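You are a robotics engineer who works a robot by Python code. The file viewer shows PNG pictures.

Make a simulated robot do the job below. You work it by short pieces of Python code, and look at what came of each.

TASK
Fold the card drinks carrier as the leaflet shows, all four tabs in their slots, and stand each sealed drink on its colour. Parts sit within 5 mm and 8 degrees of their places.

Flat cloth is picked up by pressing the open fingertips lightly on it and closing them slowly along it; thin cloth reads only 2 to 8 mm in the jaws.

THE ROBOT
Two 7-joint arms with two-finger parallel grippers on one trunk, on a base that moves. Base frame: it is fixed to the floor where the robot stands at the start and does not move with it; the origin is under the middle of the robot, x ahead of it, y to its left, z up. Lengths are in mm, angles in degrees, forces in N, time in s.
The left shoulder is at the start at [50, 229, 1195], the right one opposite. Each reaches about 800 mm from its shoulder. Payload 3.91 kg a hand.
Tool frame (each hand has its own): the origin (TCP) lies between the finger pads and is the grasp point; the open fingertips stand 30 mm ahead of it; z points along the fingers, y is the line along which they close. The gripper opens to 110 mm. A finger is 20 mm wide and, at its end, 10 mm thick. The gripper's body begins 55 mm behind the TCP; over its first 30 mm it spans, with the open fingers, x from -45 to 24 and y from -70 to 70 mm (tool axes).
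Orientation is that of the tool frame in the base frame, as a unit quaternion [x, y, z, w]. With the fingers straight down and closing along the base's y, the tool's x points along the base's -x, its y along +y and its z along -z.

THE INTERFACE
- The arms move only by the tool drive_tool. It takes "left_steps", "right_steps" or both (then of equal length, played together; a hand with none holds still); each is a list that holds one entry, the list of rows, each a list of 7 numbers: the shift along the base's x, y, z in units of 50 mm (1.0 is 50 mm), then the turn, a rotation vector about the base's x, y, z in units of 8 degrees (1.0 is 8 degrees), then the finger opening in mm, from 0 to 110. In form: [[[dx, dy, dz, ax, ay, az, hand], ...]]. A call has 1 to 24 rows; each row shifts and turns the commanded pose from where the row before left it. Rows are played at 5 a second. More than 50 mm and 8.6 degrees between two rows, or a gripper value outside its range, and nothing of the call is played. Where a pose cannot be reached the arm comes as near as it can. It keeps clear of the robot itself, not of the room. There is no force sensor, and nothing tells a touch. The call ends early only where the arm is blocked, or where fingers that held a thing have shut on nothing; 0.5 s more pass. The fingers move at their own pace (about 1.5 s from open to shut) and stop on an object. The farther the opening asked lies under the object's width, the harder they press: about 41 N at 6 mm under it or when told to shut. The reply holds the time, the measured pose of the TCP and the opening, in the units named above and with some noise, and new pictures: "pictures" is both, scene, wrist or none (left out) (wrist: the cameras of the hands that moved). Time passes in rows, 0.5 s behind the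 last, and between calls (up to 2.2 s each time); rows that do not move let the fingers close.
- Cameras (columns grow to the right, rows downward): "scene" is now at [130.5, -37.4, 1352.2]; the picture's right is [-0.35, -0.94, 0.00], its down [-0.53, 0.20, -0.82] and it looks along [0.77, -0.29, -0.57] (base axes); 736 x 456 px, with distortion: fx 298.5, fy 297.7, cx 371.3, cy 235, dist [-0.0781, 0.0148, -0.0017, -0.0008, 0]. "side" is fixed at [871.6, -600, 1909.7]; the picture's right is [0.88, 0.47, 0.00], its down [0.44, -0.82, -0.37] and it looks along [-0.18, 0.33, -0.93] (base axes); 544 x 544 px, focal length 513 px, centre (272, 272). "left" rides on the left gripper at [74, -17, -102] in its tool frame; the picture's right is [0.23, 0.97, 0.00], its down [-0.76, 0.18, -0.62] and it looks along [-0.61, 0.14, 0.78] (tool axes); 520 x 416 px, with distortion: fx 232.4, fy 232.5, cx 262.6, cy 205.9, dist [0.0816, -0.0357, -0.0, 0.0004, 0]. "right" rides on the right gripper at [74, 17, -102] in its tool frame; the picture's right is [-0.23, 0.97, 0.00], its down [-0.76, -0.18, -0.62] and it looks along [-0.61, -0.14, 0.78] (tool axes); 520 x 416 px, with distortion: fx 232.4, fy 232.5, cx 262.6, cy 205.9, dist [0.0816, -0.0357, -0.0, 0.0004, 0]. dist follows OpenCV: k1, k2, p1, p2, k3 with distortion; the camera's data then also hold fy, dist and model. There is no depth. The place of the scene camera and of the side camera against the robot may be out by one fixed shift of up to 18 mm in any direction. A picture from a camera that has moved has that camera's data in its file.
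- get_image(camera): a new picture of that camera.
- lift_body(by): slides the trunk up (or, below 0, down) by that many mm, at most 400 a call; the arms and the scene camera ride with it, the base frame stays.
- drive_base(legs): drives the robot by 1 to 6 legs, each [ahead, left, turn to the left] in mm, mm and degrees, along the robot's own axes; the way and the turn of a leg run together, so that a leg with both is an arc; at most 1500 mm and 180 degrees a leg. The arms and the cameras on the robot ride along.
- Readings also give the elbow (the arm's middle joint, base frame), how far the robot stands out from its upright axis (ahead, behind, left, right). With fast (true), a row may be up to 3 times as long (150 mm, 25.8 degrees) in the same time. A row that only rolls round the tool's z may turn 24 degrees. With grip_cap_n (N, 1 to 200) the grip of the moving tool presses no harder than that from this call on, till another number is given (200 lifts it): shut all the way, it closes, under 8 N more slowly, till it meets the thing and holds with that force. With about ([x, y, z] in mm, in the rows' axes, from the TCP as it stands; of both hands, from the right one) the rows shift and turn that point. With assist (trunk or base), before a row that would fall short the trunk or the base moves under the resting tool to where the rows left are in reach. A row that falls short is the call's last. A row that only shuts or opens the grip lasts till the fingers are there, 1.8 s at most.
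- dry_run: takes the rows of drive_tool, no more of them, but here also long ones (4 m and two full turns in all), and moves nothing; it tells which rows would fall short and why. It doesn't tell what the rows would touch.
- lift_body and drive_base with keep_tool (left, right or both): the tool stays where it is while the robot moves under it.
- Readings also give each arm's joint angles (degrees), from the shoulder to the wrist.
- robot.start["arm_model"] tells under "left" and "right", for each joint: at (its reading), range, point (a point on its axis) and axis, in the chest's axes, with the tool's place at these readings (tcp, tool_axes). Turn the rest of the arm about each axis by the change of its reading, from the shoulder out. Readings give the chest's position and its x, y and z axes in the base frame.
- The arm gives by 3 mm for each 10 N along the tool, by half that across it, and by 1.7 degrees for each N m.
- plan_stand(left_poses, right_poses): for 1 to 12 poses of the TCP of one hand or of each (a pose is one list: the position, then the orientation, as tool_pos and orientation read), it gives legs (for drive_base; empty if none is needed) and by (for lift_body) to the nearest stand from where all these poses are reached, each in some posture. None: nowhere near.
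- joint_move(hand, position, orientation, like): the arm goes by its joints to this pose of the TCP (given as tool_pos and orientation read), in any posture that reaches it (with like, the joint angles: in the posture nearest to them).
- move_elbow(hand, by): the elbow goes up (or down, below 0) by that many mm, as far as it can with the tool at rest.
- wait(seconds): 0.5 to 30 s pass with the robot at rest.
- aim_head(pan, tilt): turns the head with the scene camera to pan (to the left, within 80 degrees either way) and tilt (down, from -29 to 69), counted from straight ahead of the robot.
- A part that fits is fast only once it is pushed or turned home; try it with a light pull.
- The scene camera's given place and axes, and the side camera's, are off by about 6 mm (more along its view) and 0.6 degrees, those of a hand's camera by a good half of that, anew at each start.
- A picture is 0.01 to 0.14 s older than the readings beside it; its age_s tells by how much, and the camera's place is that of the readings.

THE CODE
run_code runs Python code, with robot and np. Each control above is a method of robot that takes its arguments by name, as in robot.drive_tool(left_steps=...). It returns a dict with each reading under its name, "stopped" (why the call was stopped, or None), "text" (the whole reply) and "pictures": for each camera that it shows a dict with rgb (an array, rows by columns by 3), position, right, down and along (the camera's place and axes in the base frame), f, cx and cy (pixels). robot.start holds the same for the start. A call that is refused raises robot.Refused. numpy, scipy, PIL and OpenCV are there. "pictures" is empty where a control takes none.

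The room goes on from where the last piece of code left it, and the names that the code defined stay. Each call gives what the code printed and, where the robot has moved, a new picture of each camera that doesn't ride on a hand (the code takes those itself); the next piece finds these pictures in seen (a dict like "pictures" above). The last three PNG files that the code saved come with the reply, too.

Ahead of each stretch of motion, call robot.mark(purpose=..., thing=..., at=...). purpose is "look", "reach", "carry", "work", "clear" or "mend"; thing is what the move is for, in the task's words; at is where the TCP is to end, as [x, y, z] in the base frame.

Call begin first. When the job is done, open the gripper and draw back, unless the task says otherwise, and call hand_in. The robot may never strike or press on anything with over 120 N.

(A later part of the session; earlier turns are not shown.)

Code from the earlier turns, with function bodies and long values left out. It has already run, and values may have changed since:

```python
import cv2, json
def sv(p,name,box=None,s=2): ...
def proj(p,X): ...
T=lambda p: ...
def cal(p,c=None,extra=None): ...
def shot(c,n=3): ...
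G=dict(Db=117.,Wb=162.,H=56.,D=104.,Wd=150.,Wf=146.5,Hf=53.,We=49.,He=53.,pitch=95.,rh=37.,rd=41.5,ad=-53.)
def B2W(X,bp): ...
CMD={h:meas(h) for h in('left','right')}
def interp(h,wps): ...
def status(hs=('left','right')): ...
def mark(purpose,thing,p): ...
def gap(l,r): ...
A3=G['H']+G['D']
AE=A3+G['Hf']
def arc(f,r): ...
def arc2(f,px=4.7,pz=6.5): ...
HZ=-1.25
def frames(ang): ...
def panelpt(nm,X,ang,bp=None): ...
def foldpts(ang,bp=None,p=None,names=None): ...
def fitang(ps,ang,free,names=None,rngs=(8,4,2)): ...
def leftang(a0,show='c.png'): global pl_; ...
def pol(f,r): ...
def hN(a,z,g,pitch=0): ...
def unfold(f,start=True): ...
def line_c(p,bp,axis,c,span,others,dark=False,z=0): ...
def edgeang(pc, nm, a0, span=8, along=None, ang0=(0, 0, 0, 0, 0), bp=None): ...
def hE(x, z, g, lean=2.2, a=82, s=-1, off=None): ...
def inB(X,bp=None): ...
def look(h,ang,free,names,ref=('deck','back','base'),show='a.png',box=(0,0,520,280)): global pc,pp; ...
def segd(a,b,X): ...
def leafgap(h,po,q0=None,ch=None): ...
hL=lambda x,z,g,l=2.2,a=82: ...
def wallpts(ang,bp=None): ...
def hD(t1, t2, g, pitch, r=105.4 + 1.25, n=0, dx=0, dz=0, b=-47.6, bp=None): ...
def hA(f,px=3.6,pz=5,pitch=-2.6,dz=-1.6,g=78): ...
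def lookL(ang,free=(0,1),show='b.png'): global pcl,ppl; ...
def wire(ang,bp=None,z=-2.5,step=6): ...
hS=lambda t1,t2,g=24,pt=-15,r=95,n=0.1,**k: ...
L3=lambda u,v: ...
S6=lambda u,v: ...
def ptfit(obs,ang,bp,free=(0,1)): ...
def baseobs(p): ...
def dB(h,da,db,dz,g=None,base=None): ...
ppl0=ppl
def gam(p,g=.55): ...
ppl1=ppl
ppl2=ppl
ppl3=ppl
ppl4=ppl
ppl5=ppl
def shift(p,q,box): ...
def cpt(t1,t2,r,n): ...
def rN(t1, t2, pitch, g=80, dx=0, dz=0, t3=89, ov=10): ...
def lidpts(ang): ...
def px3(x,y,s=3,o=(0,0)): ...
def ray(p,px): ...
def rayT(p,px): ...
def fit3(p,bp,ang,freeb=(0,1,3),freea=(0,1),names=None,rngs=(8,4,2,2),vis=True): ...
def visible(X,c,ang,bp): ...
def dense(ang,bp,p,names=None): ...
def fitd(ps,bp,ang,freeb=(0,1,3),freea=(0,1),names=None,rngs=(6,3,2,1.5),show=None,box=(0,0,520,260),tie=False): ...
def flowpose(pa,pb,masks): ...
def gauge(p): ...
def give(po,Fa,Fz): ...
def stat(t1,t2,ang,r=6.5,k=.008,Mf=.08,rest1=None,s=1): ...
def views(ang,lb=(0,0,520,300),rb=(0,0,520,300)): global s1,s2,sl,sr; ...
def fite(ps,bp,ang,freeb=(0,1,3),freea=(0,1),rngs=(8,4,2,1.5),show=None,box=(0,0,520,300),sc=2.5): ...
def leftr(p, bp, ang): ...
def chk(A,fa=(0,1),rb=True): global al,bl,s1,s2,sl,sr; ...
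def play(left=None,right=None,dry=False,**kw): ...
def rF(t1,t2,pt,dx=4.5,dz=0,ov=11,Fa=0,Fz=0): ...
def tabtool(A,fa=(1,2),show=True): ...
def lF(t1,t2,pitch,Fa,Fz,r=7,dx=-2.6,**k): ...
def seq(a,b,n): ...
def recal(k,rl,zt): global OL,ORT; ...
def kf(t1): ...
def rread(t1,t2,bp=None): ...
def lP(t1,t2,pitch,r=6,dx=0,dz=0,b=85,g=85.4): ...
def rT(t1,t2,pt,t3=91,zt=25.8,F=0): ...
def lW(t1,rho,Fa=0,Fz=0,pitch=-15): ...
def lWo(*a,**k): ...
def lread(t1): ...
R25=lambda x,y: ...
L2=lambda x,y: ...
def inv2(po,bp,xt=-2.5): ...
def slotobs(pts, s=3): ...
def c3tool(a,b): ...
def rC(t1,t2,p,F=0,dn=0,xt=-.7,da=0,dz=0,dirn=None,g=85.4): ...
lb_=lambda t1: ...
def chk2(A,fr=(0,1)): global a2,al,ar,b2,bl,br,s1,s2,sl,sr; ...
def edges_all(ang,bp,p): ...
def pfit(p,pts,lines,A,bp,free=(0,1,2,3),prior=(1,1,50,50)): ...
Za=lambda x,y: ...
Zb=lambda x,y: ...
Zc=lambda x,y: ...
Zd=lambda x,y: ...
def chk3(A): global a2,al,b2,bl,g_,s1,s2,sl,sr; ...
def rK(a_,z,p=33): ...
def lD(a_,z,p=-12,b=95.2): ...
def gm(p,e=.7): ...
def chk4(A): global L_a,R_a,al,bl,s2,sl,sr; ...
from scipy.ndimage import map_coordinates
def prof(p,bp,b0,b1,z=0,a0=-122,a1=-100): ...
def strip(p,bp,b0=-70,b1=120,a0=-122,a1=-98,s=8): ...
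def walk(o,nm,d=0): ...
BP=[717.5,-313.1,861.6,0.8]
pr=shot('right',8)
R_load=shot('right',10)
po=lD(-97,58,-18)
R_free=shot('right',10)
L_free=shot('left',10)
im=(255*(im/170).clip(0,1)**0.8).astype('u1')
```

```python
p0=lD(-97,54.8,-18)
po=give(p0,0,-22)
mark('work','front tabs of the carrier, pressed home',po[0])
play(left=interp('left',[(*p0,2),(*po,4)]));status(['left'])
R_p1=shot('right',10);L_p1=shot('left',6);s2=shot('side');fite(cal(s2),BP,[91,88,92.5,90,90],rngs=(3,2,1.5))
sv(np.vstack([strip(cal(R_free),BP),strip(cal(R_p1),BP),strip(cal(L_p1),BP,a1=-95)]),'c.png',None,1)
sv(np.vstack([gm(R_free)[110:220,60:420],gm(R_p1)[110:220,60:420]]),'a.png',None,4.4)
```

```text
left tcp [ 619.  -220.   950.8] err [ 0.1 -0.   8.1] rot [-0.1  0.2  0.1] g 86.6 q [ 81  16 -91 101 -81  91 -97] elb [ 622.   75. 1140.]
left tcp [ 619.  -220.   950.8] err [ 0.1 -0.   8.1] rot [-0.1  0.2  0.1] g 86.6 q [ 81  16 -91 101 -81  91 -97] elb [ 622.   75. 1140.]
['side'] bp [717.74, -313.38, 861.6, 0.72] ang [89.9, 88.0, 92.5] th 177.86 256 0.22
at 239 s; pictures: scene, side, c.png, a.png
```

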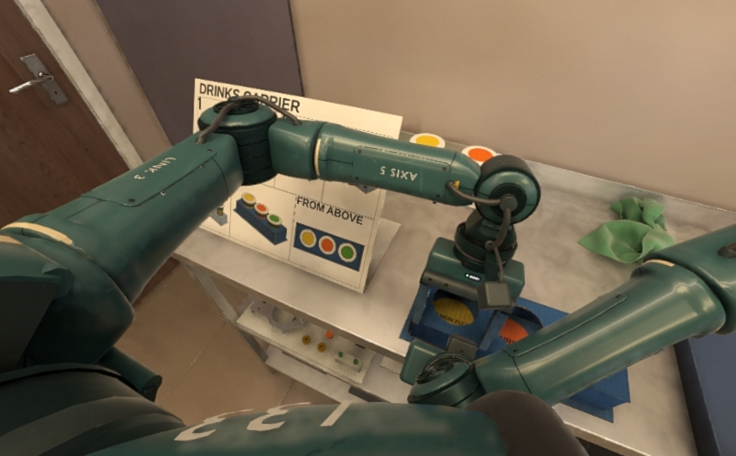

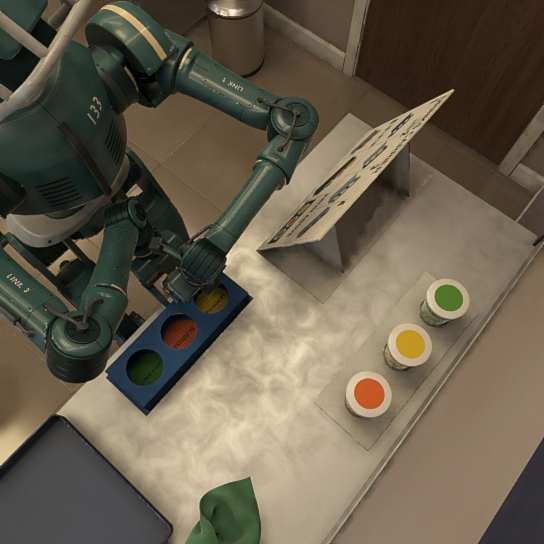

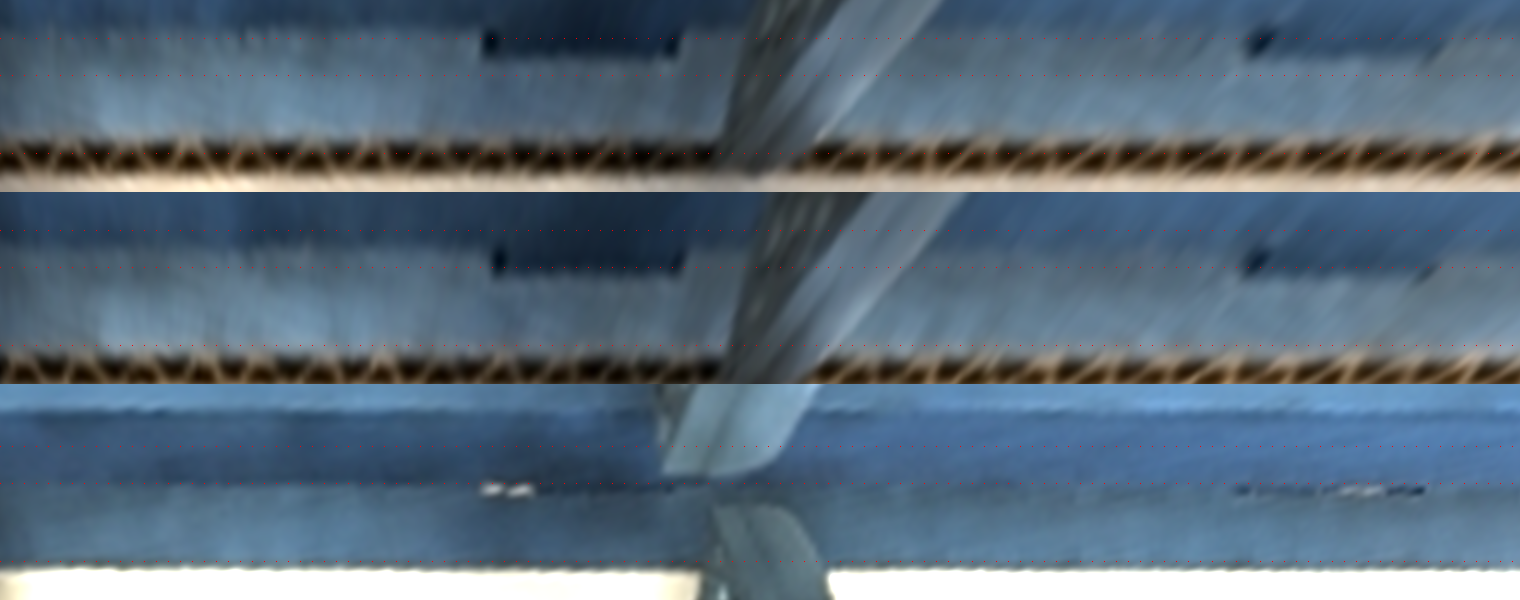

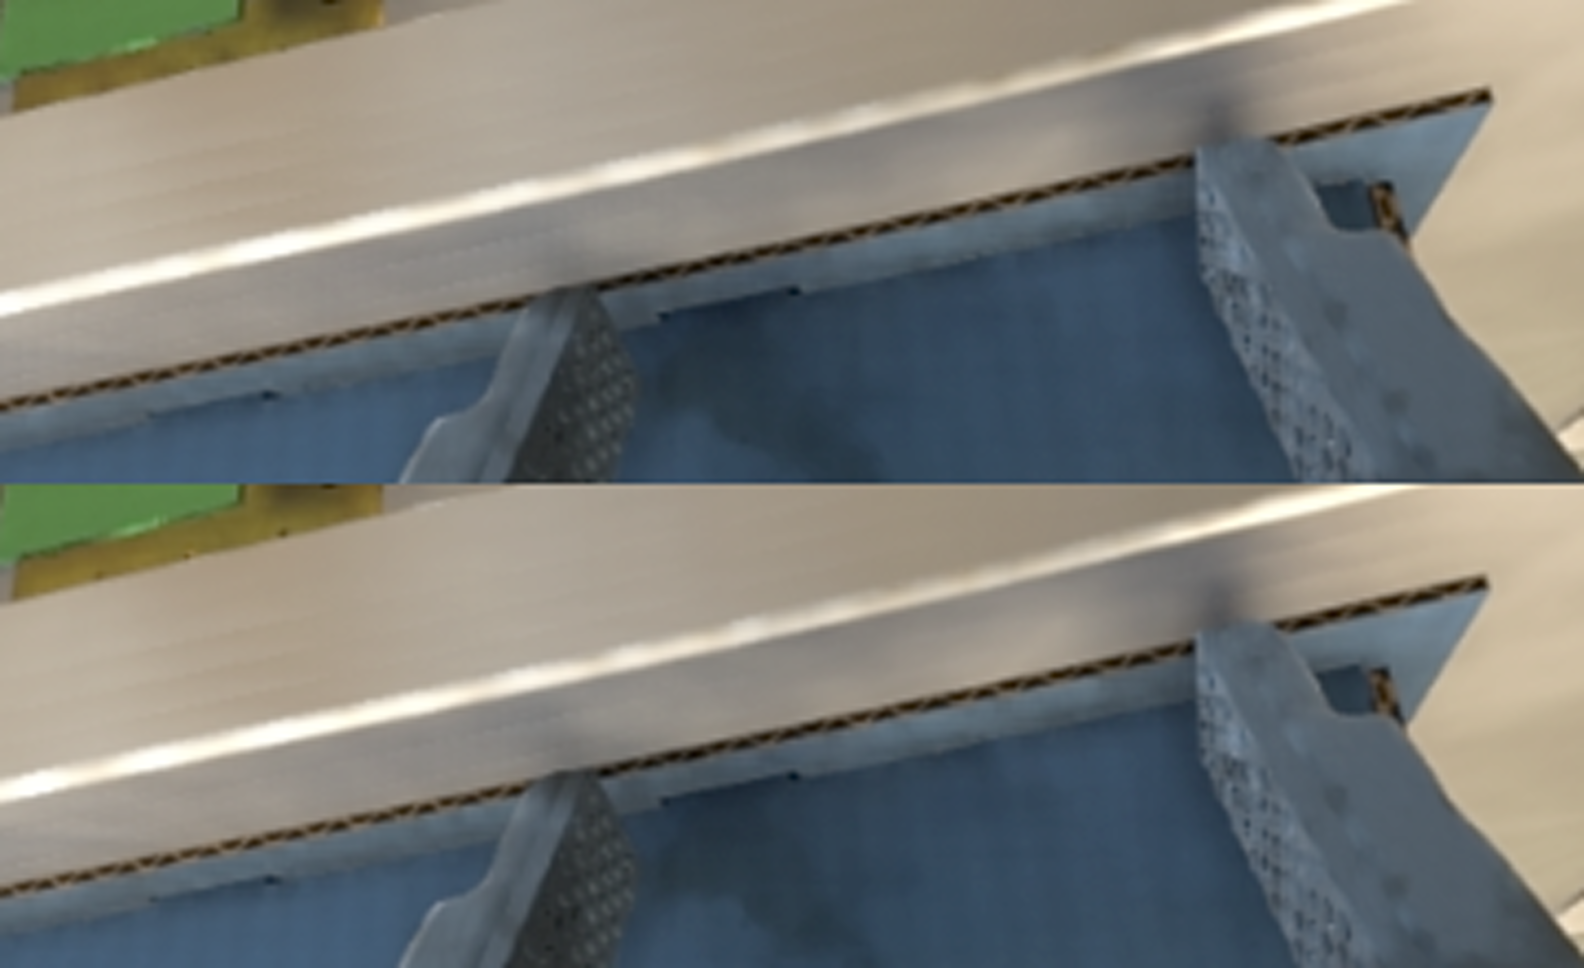

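```python
def prof(p,b0,b1):
    aa=np.arange(-95,-124,-.1);bb=np.arange(b0,b1,.5);X=np.array(np.meshgrid(aa,bb,[0],indexing='ij')).reshape(3,-1).T;q=proj(cal(p),B2W(X,BP))
    return aa,map_coordinates(p['rgb'][...,1].astype(float),[q[:,1],q[:,0]],order=3).reshape(len(aa),-1).mean(1)
for nm,p in(('pushed',pr),('load',R_load),('free',R_free),('p1',R_p1)):
    o=[]
    for b0,b1 in((65,100),(40,55),(-30,-5),(-57,-44)):
        aa,y=prof(p,b0,b1);d=np.gradient(y);i2=np.argmin(d);i1=np.argmax(d[:i2-30]);o.append(round(aa[i1]-aa[i2],2))
    print(nm,o)
sv(np.vstack([strip(cal(p),BP,a1=-96) for p in(pr,R_load,R_free,R_p1)]),'c.png',None,1)
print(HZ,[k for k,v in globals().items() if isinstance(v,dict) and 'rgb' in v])
```

```text
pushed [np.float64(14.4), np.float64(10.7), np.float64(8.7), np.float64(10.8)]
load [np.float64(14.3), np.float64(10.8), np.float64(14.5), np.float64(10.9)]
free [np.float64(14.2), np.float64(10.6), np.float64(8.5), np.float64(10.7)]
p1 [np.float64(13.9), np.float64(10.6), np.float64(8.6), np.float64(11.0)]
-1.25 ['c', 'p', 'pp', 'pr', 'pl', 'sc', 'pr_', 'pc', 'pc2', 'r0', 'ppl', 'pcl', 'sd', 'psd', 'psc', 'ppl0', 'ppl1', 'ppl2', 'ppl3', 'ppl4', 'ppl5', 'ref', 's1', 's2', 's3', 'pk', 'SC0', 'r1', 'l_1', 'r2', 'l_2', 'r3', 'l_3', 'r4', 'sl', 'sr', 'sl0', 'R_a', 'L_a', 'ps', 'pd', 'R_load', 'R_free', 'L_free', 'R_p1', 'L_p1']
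at 239 s; pictures: c.png
```

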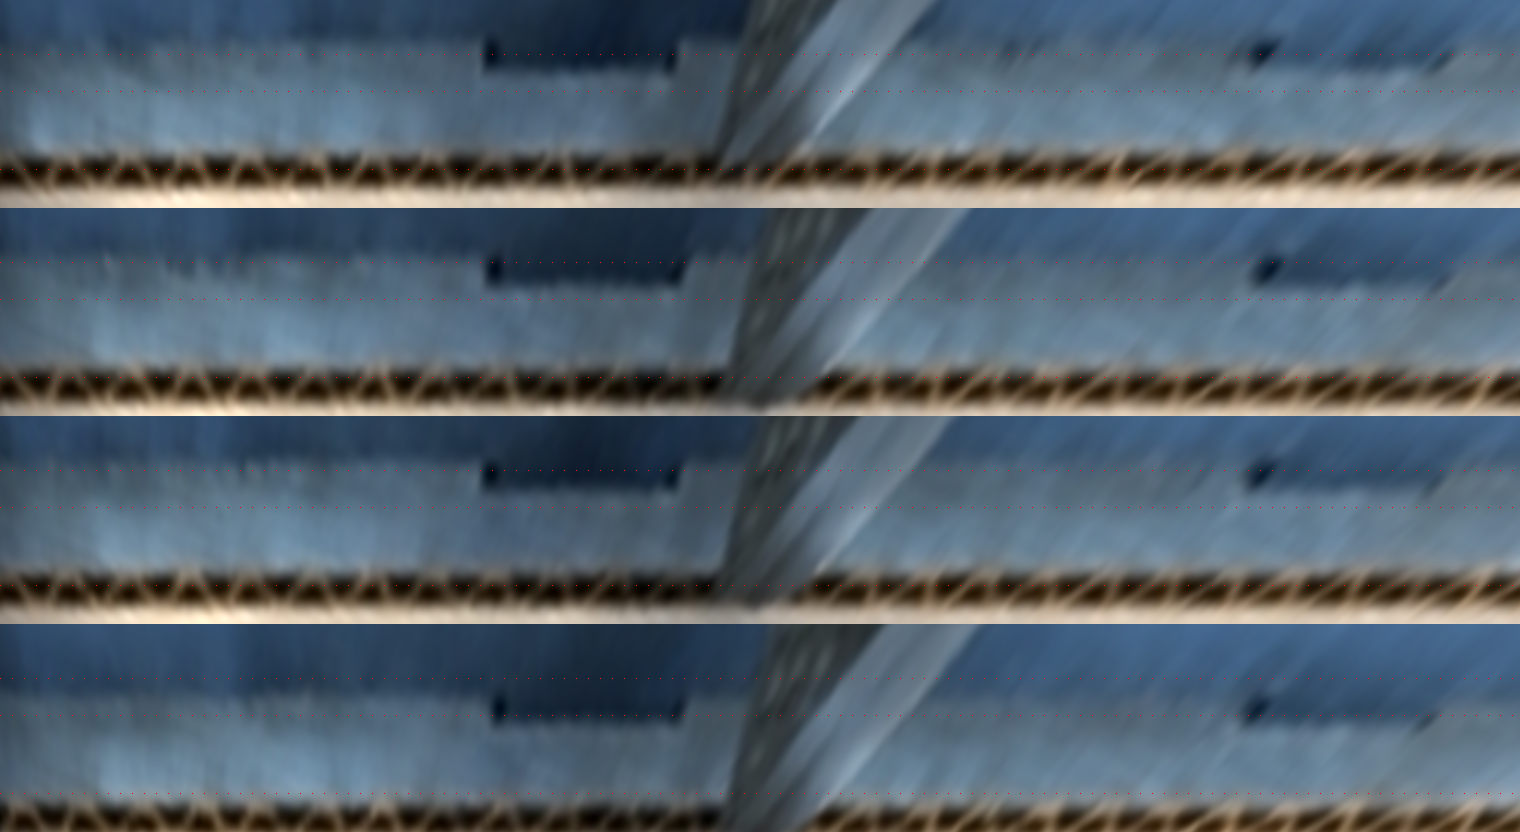

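```python
sv(np.vstack([np.hstack([gm(ppl1),gm(ppl2),gm(ppl3)]),np.hstack([gm(ppl4),gm(ppl5),gm(ppl0)])]),'a.png',None,1.1)
for p in(ppl0,ppl1,ppl2,ppl3,ppl4,ppl5): print(p.get('cam'),T(p['position']),T(np.array(p['along'])*100))
```

```text
left [ 452.7 -263.1  955.4] [ 89.8  16.3 -40.7]
left [ 453.1 -263.4  955.1] [ 89.9  16.4 -40.6]
left [ 453.2 -263.4  955.3] [ 90.   16.5 -40.4]
left [ 454.5 -263.7  954.9] [ 89.9  16.6 -40.5]
left [ 453.3 -263.6  955.4] [ 90.   16.5 -40.4]
left [ 453.6 -262.1  955.5] [ 89.9  16.6 -40.6]
at 239 s; pictures: a.png
```

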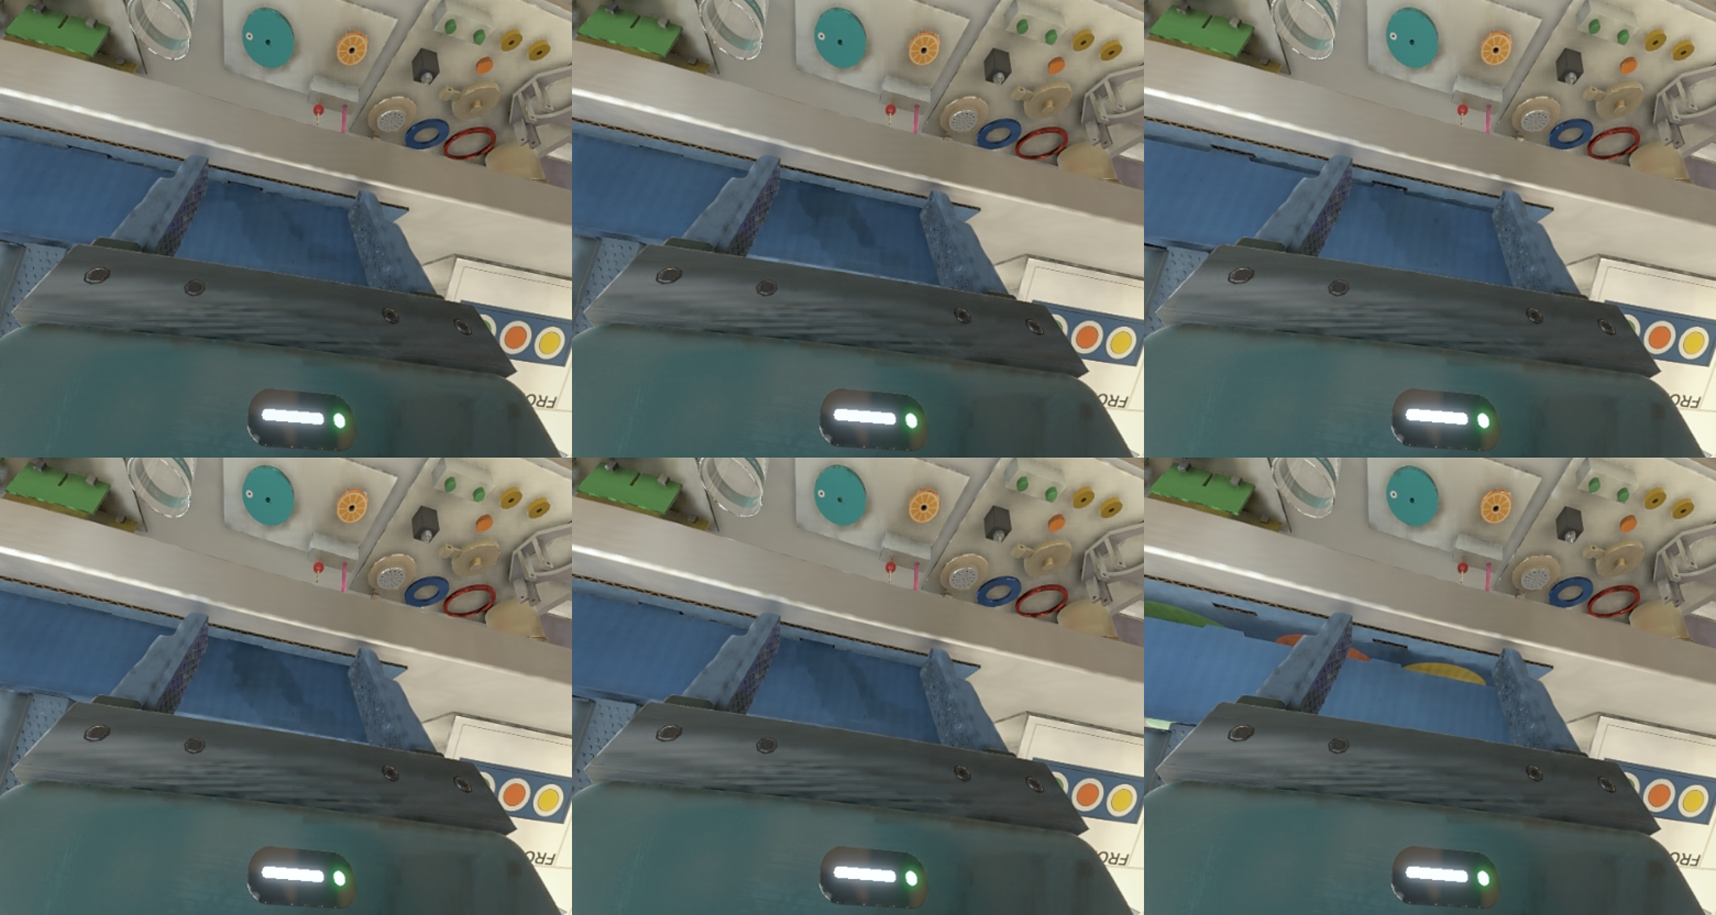

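```python
def br(p): return (255*(p['rgb'].astype(float)/140).clip(0,1)**0.8).astype('u1')
def rot_crop(p,c,ang,w=380,h=34,s=4.2):
    M=cv2.getRotationMatrix2D(c,ang,s);M[:,2]+=np.array([w*s/2,h*s/2])-np.array(c)
    return cv2.warpAffine(br(p),M,(int(w*s),int(h*s)),flags=cv2.INTER_CUBIC)[::-1,::-1]
sv(np.vstack([rot_crop(p,(200,162),12.5) for p in(ppl0,ppl1,ppl2,ppl3,ppl4,ppl5)]+[rot_crop(R_free,(230,180),-12.2)]),'a.png',None,1)
```

```text
at 239 s; pictures: a.png
```

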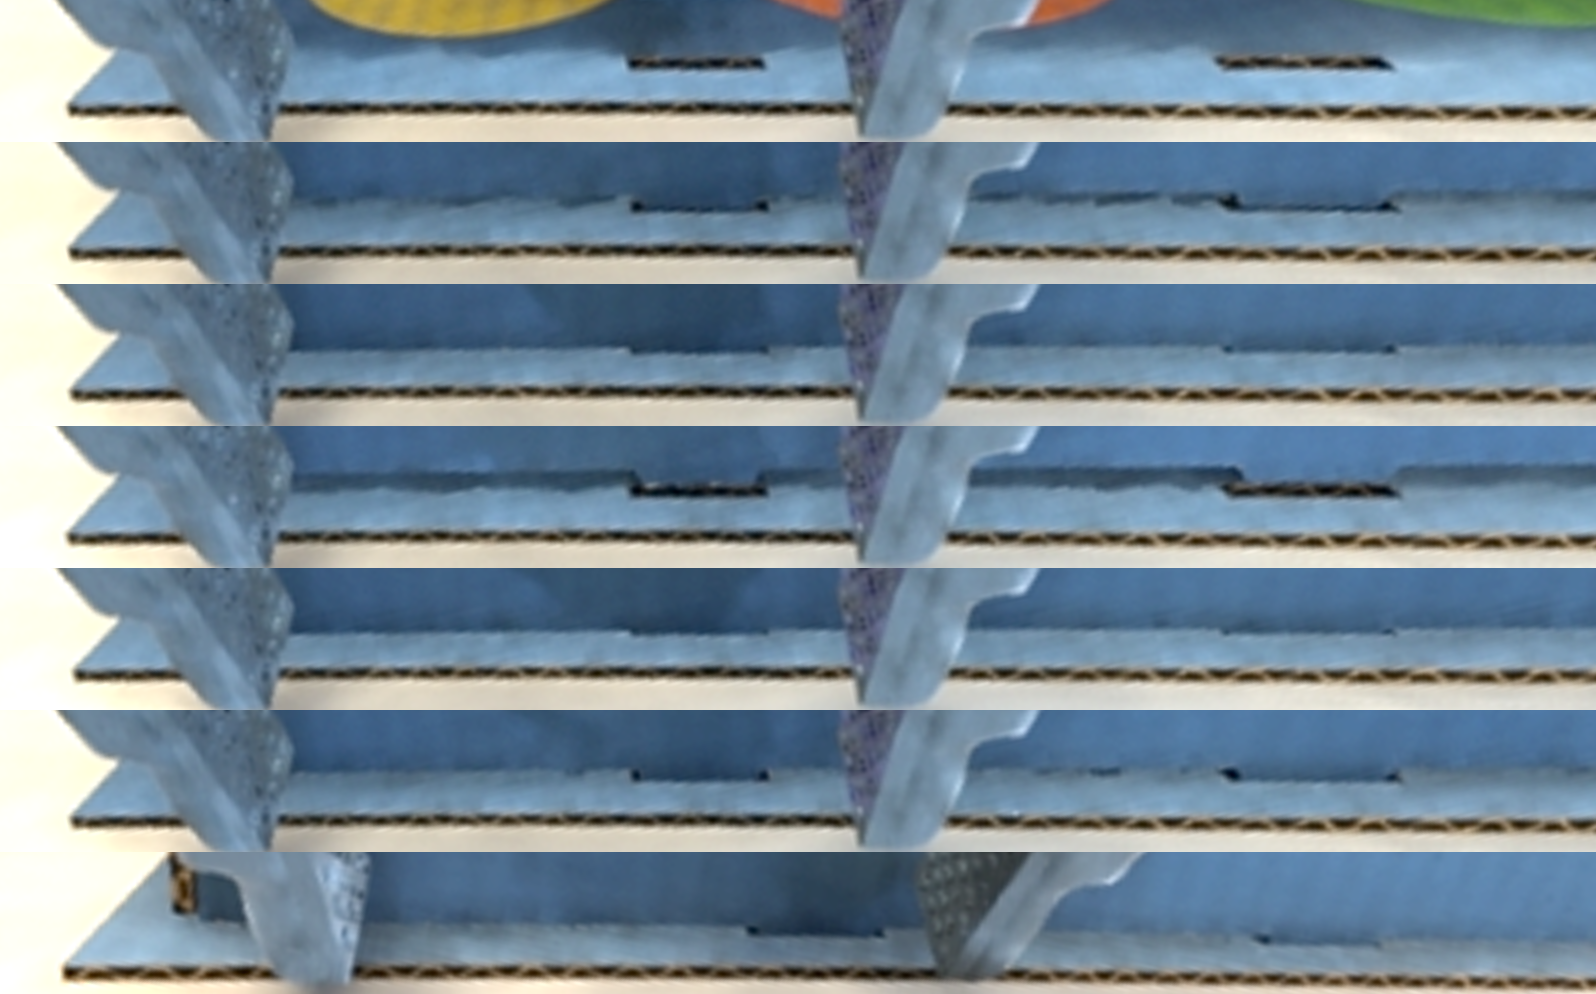

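```python
R_back=CMD['right']
po=dB('right',6.5,0,0)
mark('work','front flap of the carrier, light check of the tabs',po[0])
play(right=interp('right',[(*po,4)]))
R_t=shot('right',10);L_t=shot('left',10)
for nm,p in(('p1',R_p1),('test',R_t)):
    o=[]
    for b0,b1 in((65,100),(40,55),(-57,-44)):
        aa,y=prof(p,b0,b1);d=np.gradient(y);i2=np.argmin(d);i1=np.argmax(d[:i2-30]);o.append(round(float(aa[i1]-aa[i2]),2))
    print(nm,o)
sv(np.vstack([strip(cal(p),BP,a1=-96) for p in(R_p1,R_t,L_p1,L_t)]),'c.png',None,1)
sv(np.vstack([br(L_p1)[90:190,40:350],br(L_t)[90:190,40:350]]),'b.png',None,5)
```

```text
right tcp [ 583.8 -235.9  896. ] err [-2.1  0.3  0.9] rot [-0.1  0.1 -0.1] g 86.0 q [  90    4 -120  129 -134   91  -44] elb [ 653. -449. 1175.]
p1 [13.9, 10.6, 11.0]
test [13.7, 10.8, 11.0]
at 240 s; pictures: scene, side, c.png, b.png
```

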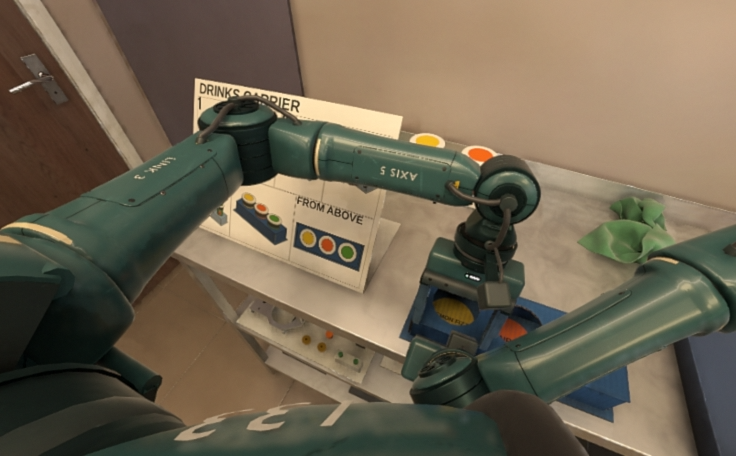

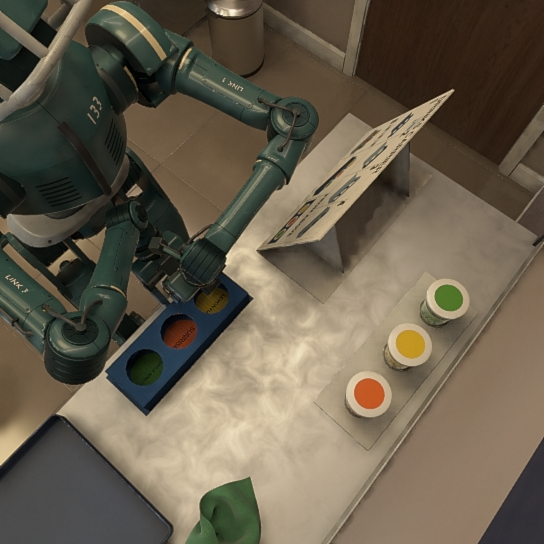

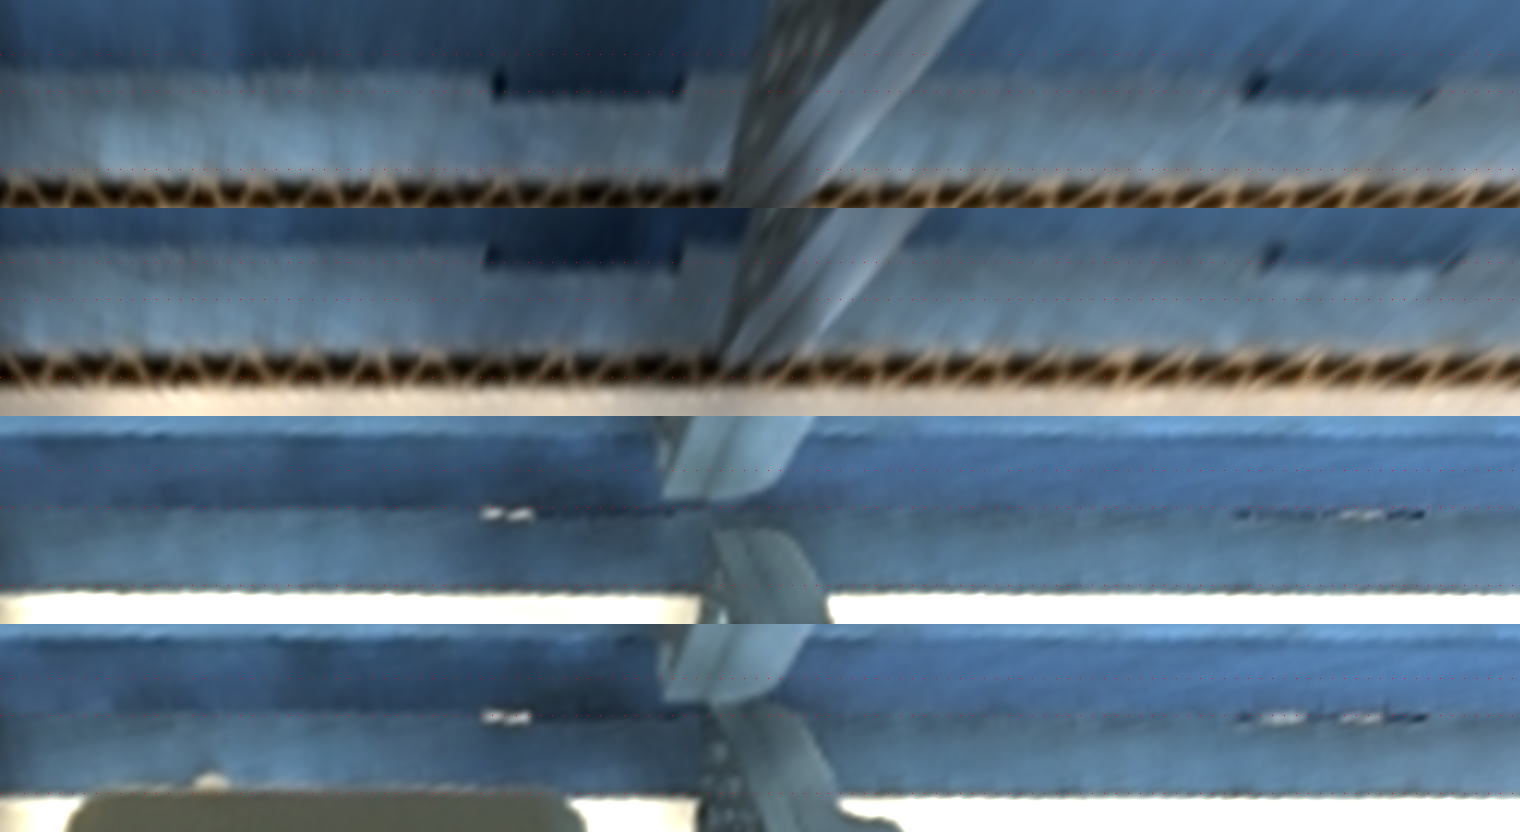

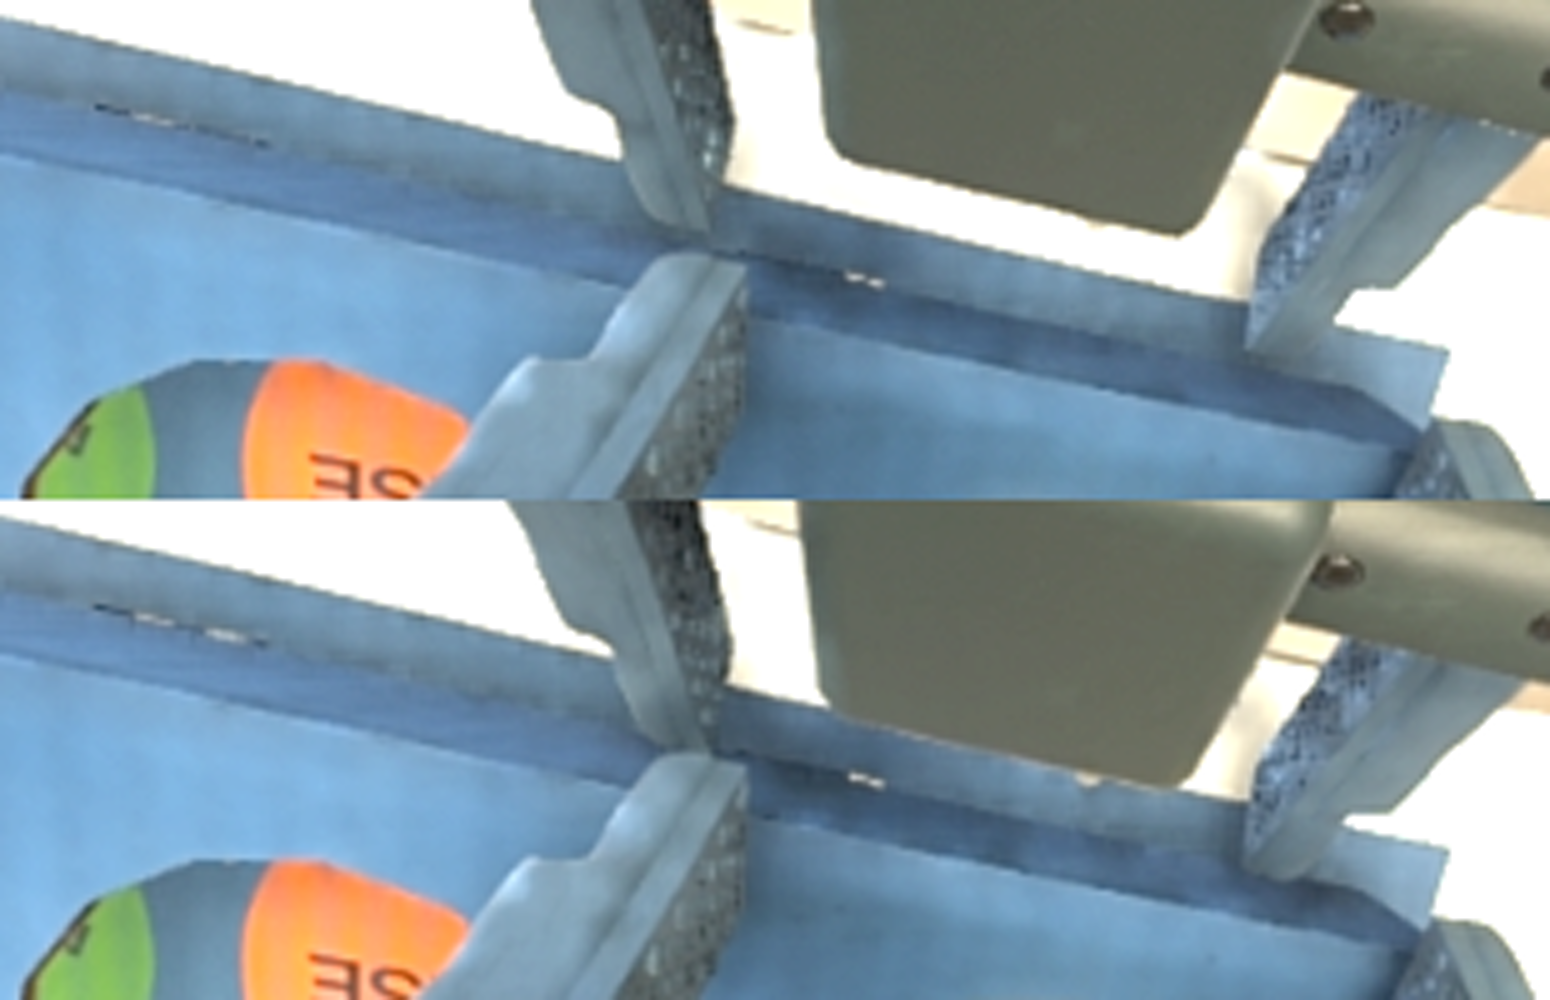

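```python
po=give(p0,0,-42);pr_b=dB('right',-5,0,0)
mark('work','front tabs of the carrier, pressed home',po[0])
play(left=interp('left',[(*po,4),(*po,4)]),right=interp('right',[(*pr_b,3)]))
def notch(p):
    o=[]
    for b0,b1 in((65,100),(40,55),(-57,-44)):
        aa,y=prof(p,b0,b1);d=np.gradient(y);i2=np.argmin(d);i1=np.argmax(d[:i2-30]);o.append(round(float(aa[i1]-aa[i2]),2))
    return o
R_p2=shot('right',10);L_p2=shot('left',6);print(notch(R_p2))
sv(np.vstack([rot_crop(p,(230,180),-12.2) for p in(R_free,R_p1,R_t,R_p2)]),'a.png',None,1)
sv(np.vstack([strip(cal(p),BP,a1=-96) for p in(R_free,R_p2,L_p2)]),'c.png',None,1)
```

```text
left tcp [ 618.4 -219.4  947.4] err [-0.1  0.6 10.6] rot [-0.1 -0.   0.1] g 86.6 q [ 81  16 -91 101 -81  90 -97] elb [ 620.   76. 1142.]
right tcp [ 581.  -234.1  894.4] err [ 0.1  2.2 -0.7] rot [-0.1 -0.1 -0.1] g 86.0 q [  89    3 -120  130 -134   92  -43] elb [ 654. -443. 1172.]
[12.2, 11.1, 11.1]
at 242 s; pictures: scene, side, a.png, c.png
```

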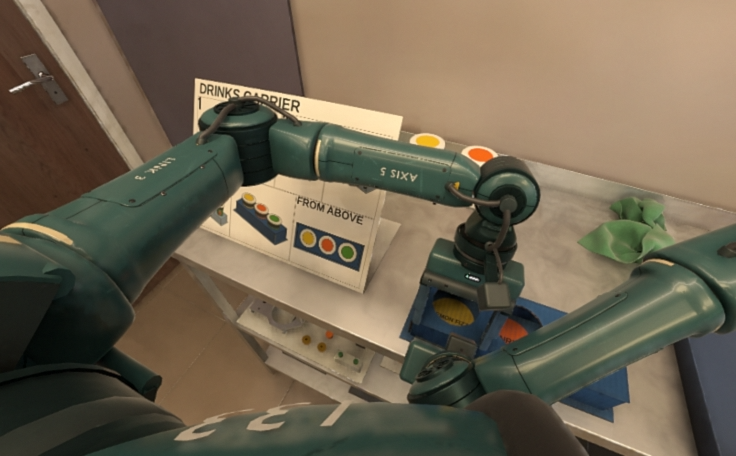

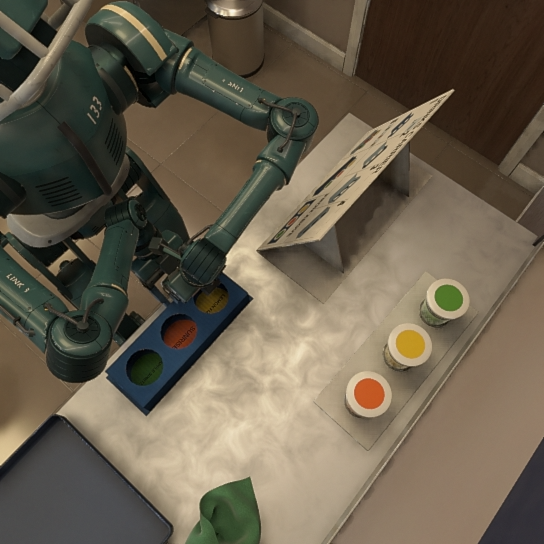

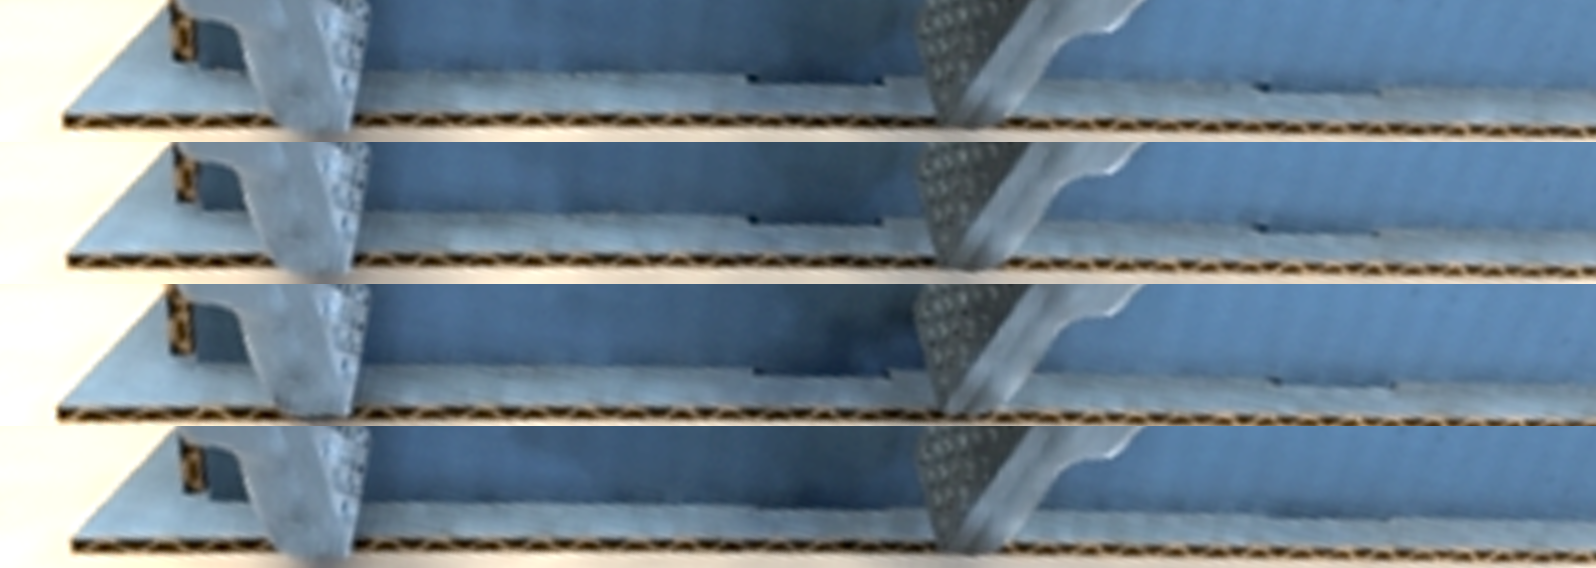

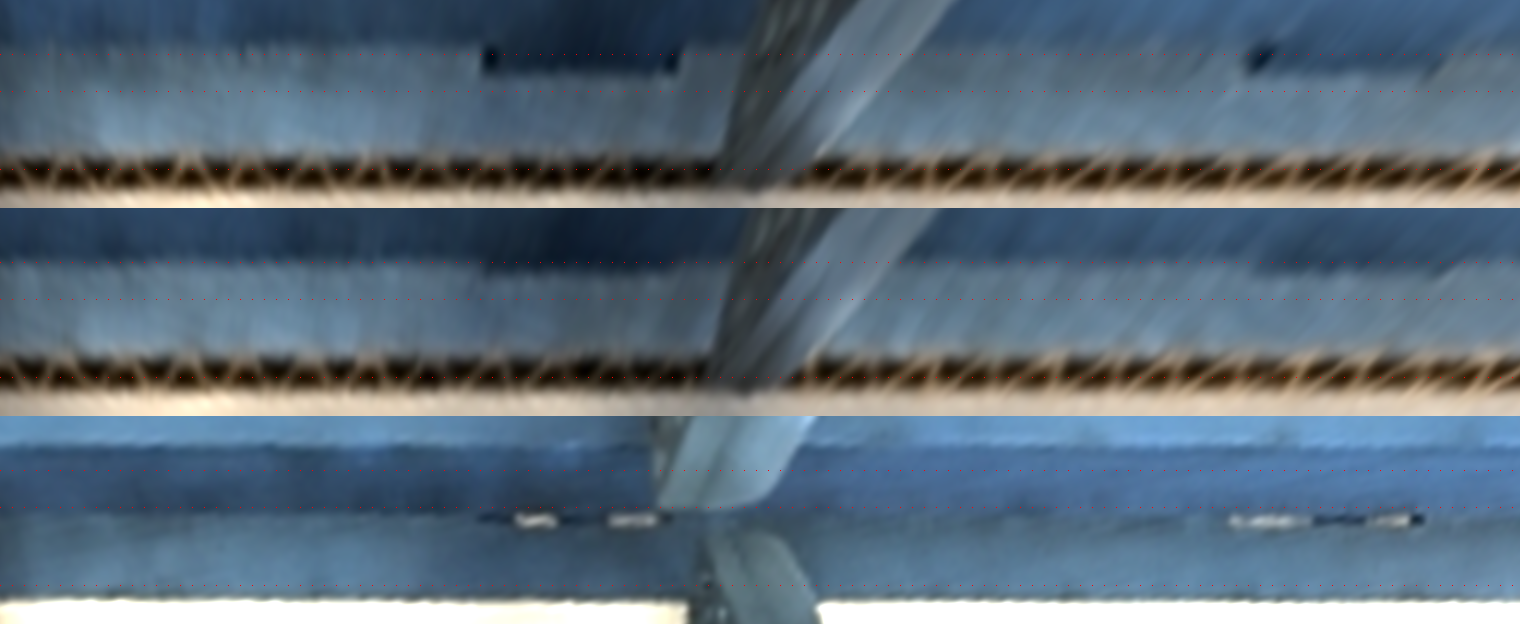

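```python
po=lD(-97,61,-18)
mark('clear','carrier deck',po[0])
play(left=interp('left',[(*p0,5),(*po,3)]))
R_p3=shot('right',10);L_p3=shot('left',6);print(notch(R_p3))
sv(np.vstack([rot_crop(p,(230,180),-12.2) for p in(R_free,R_p2,R_p3)]),'a.png',None,1)
sv(np.vstack([strip(cal(p),BP,a1=-96) for p in(R_p2,R_p3,L_p3)]),'c.png',None,1)
s2=shot('side');fite(cal(s2),BP,[91,88,92.5,90,90],rngs=(3,2,1.5));
```

```text
left tcp [ 619.4 -219.2  955. ] err [ 0.1  0.8 -0.3] rot [0.1 0.1 0.2] g 86.4 q [ 82  16 -90 101 -81  91 -96] elb [ 620.   79. 1146.]
[12.0, 10.8, 10.8]
['side'] bp [718.02, -313.4, 861.6, 0.72] ang [90.1, 88.5, 92.5] th 178.65 253 0.03
at 244 s; pictures: scene, side, a.png, c.png
```

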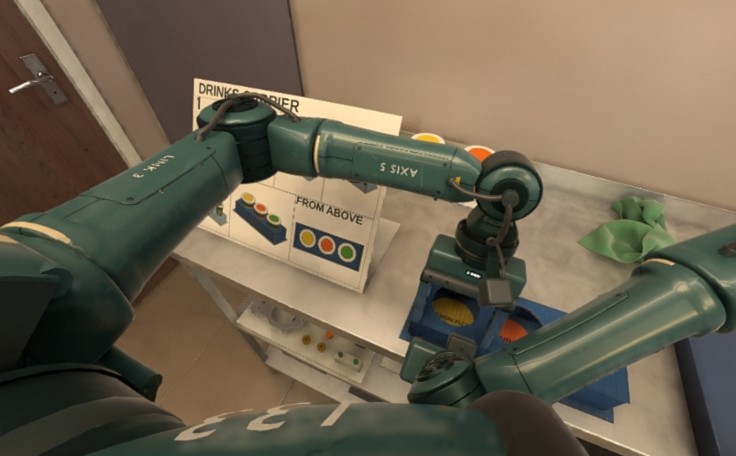

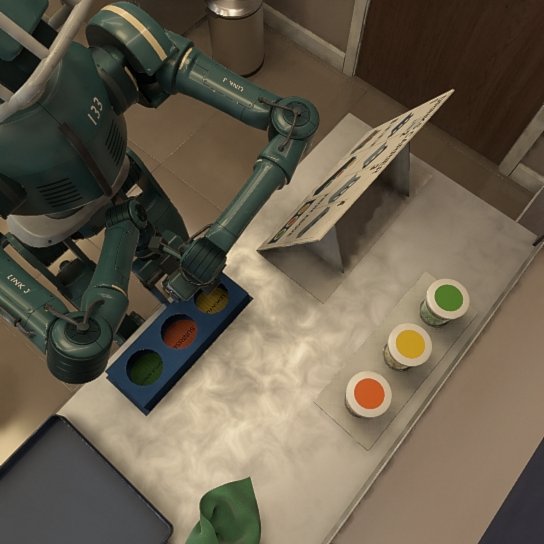

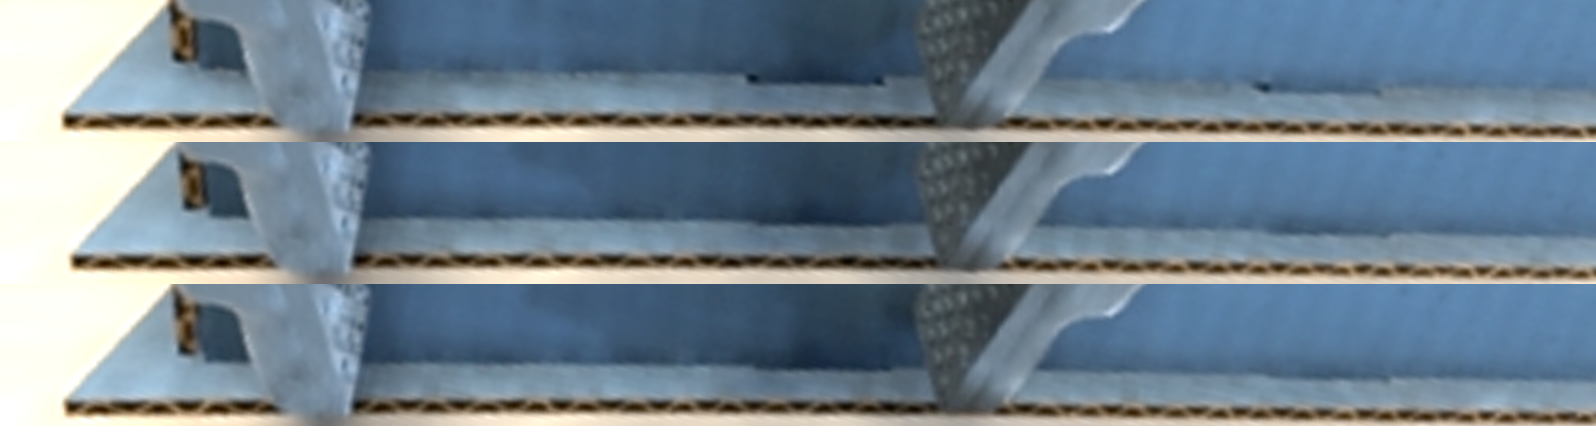

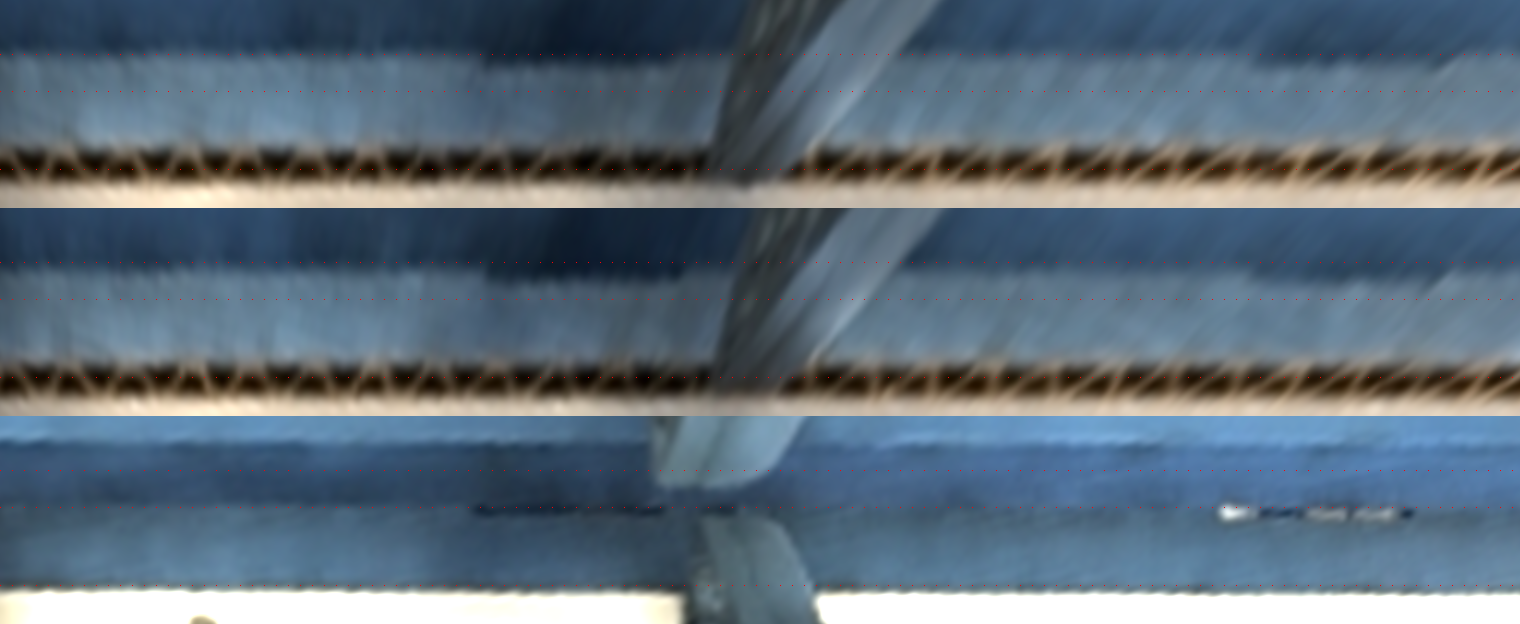

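```python
BP=[717.9,-313.3,861.6,0.75]
s2=shot('side',8)
def brt(im,mx=120,g=.6): return (255*(im.astype(float)/mx).clip(0,1)**g).astype('u1')
print(robot.start['pictures'].keys())
sv(brt(s2['rgb']),'a.png',(0,0,300,420),3)
sv(brt(robot.start['pictures']['side']['rgb']),'b.png',(0,0,300,420),3)
st=robot.start['pictures']
sv(np.hstack([brt(st[c]['rgb'],200) for c in('left','right') if c in st] or [brt(st['scene']['rgb'],200)]),'c.png',None,1.6)
```

```text
dict_keys(['scene', 'right', 'left', 'side'])
at 244 s; pictures: a.png, b.png, c.png
```

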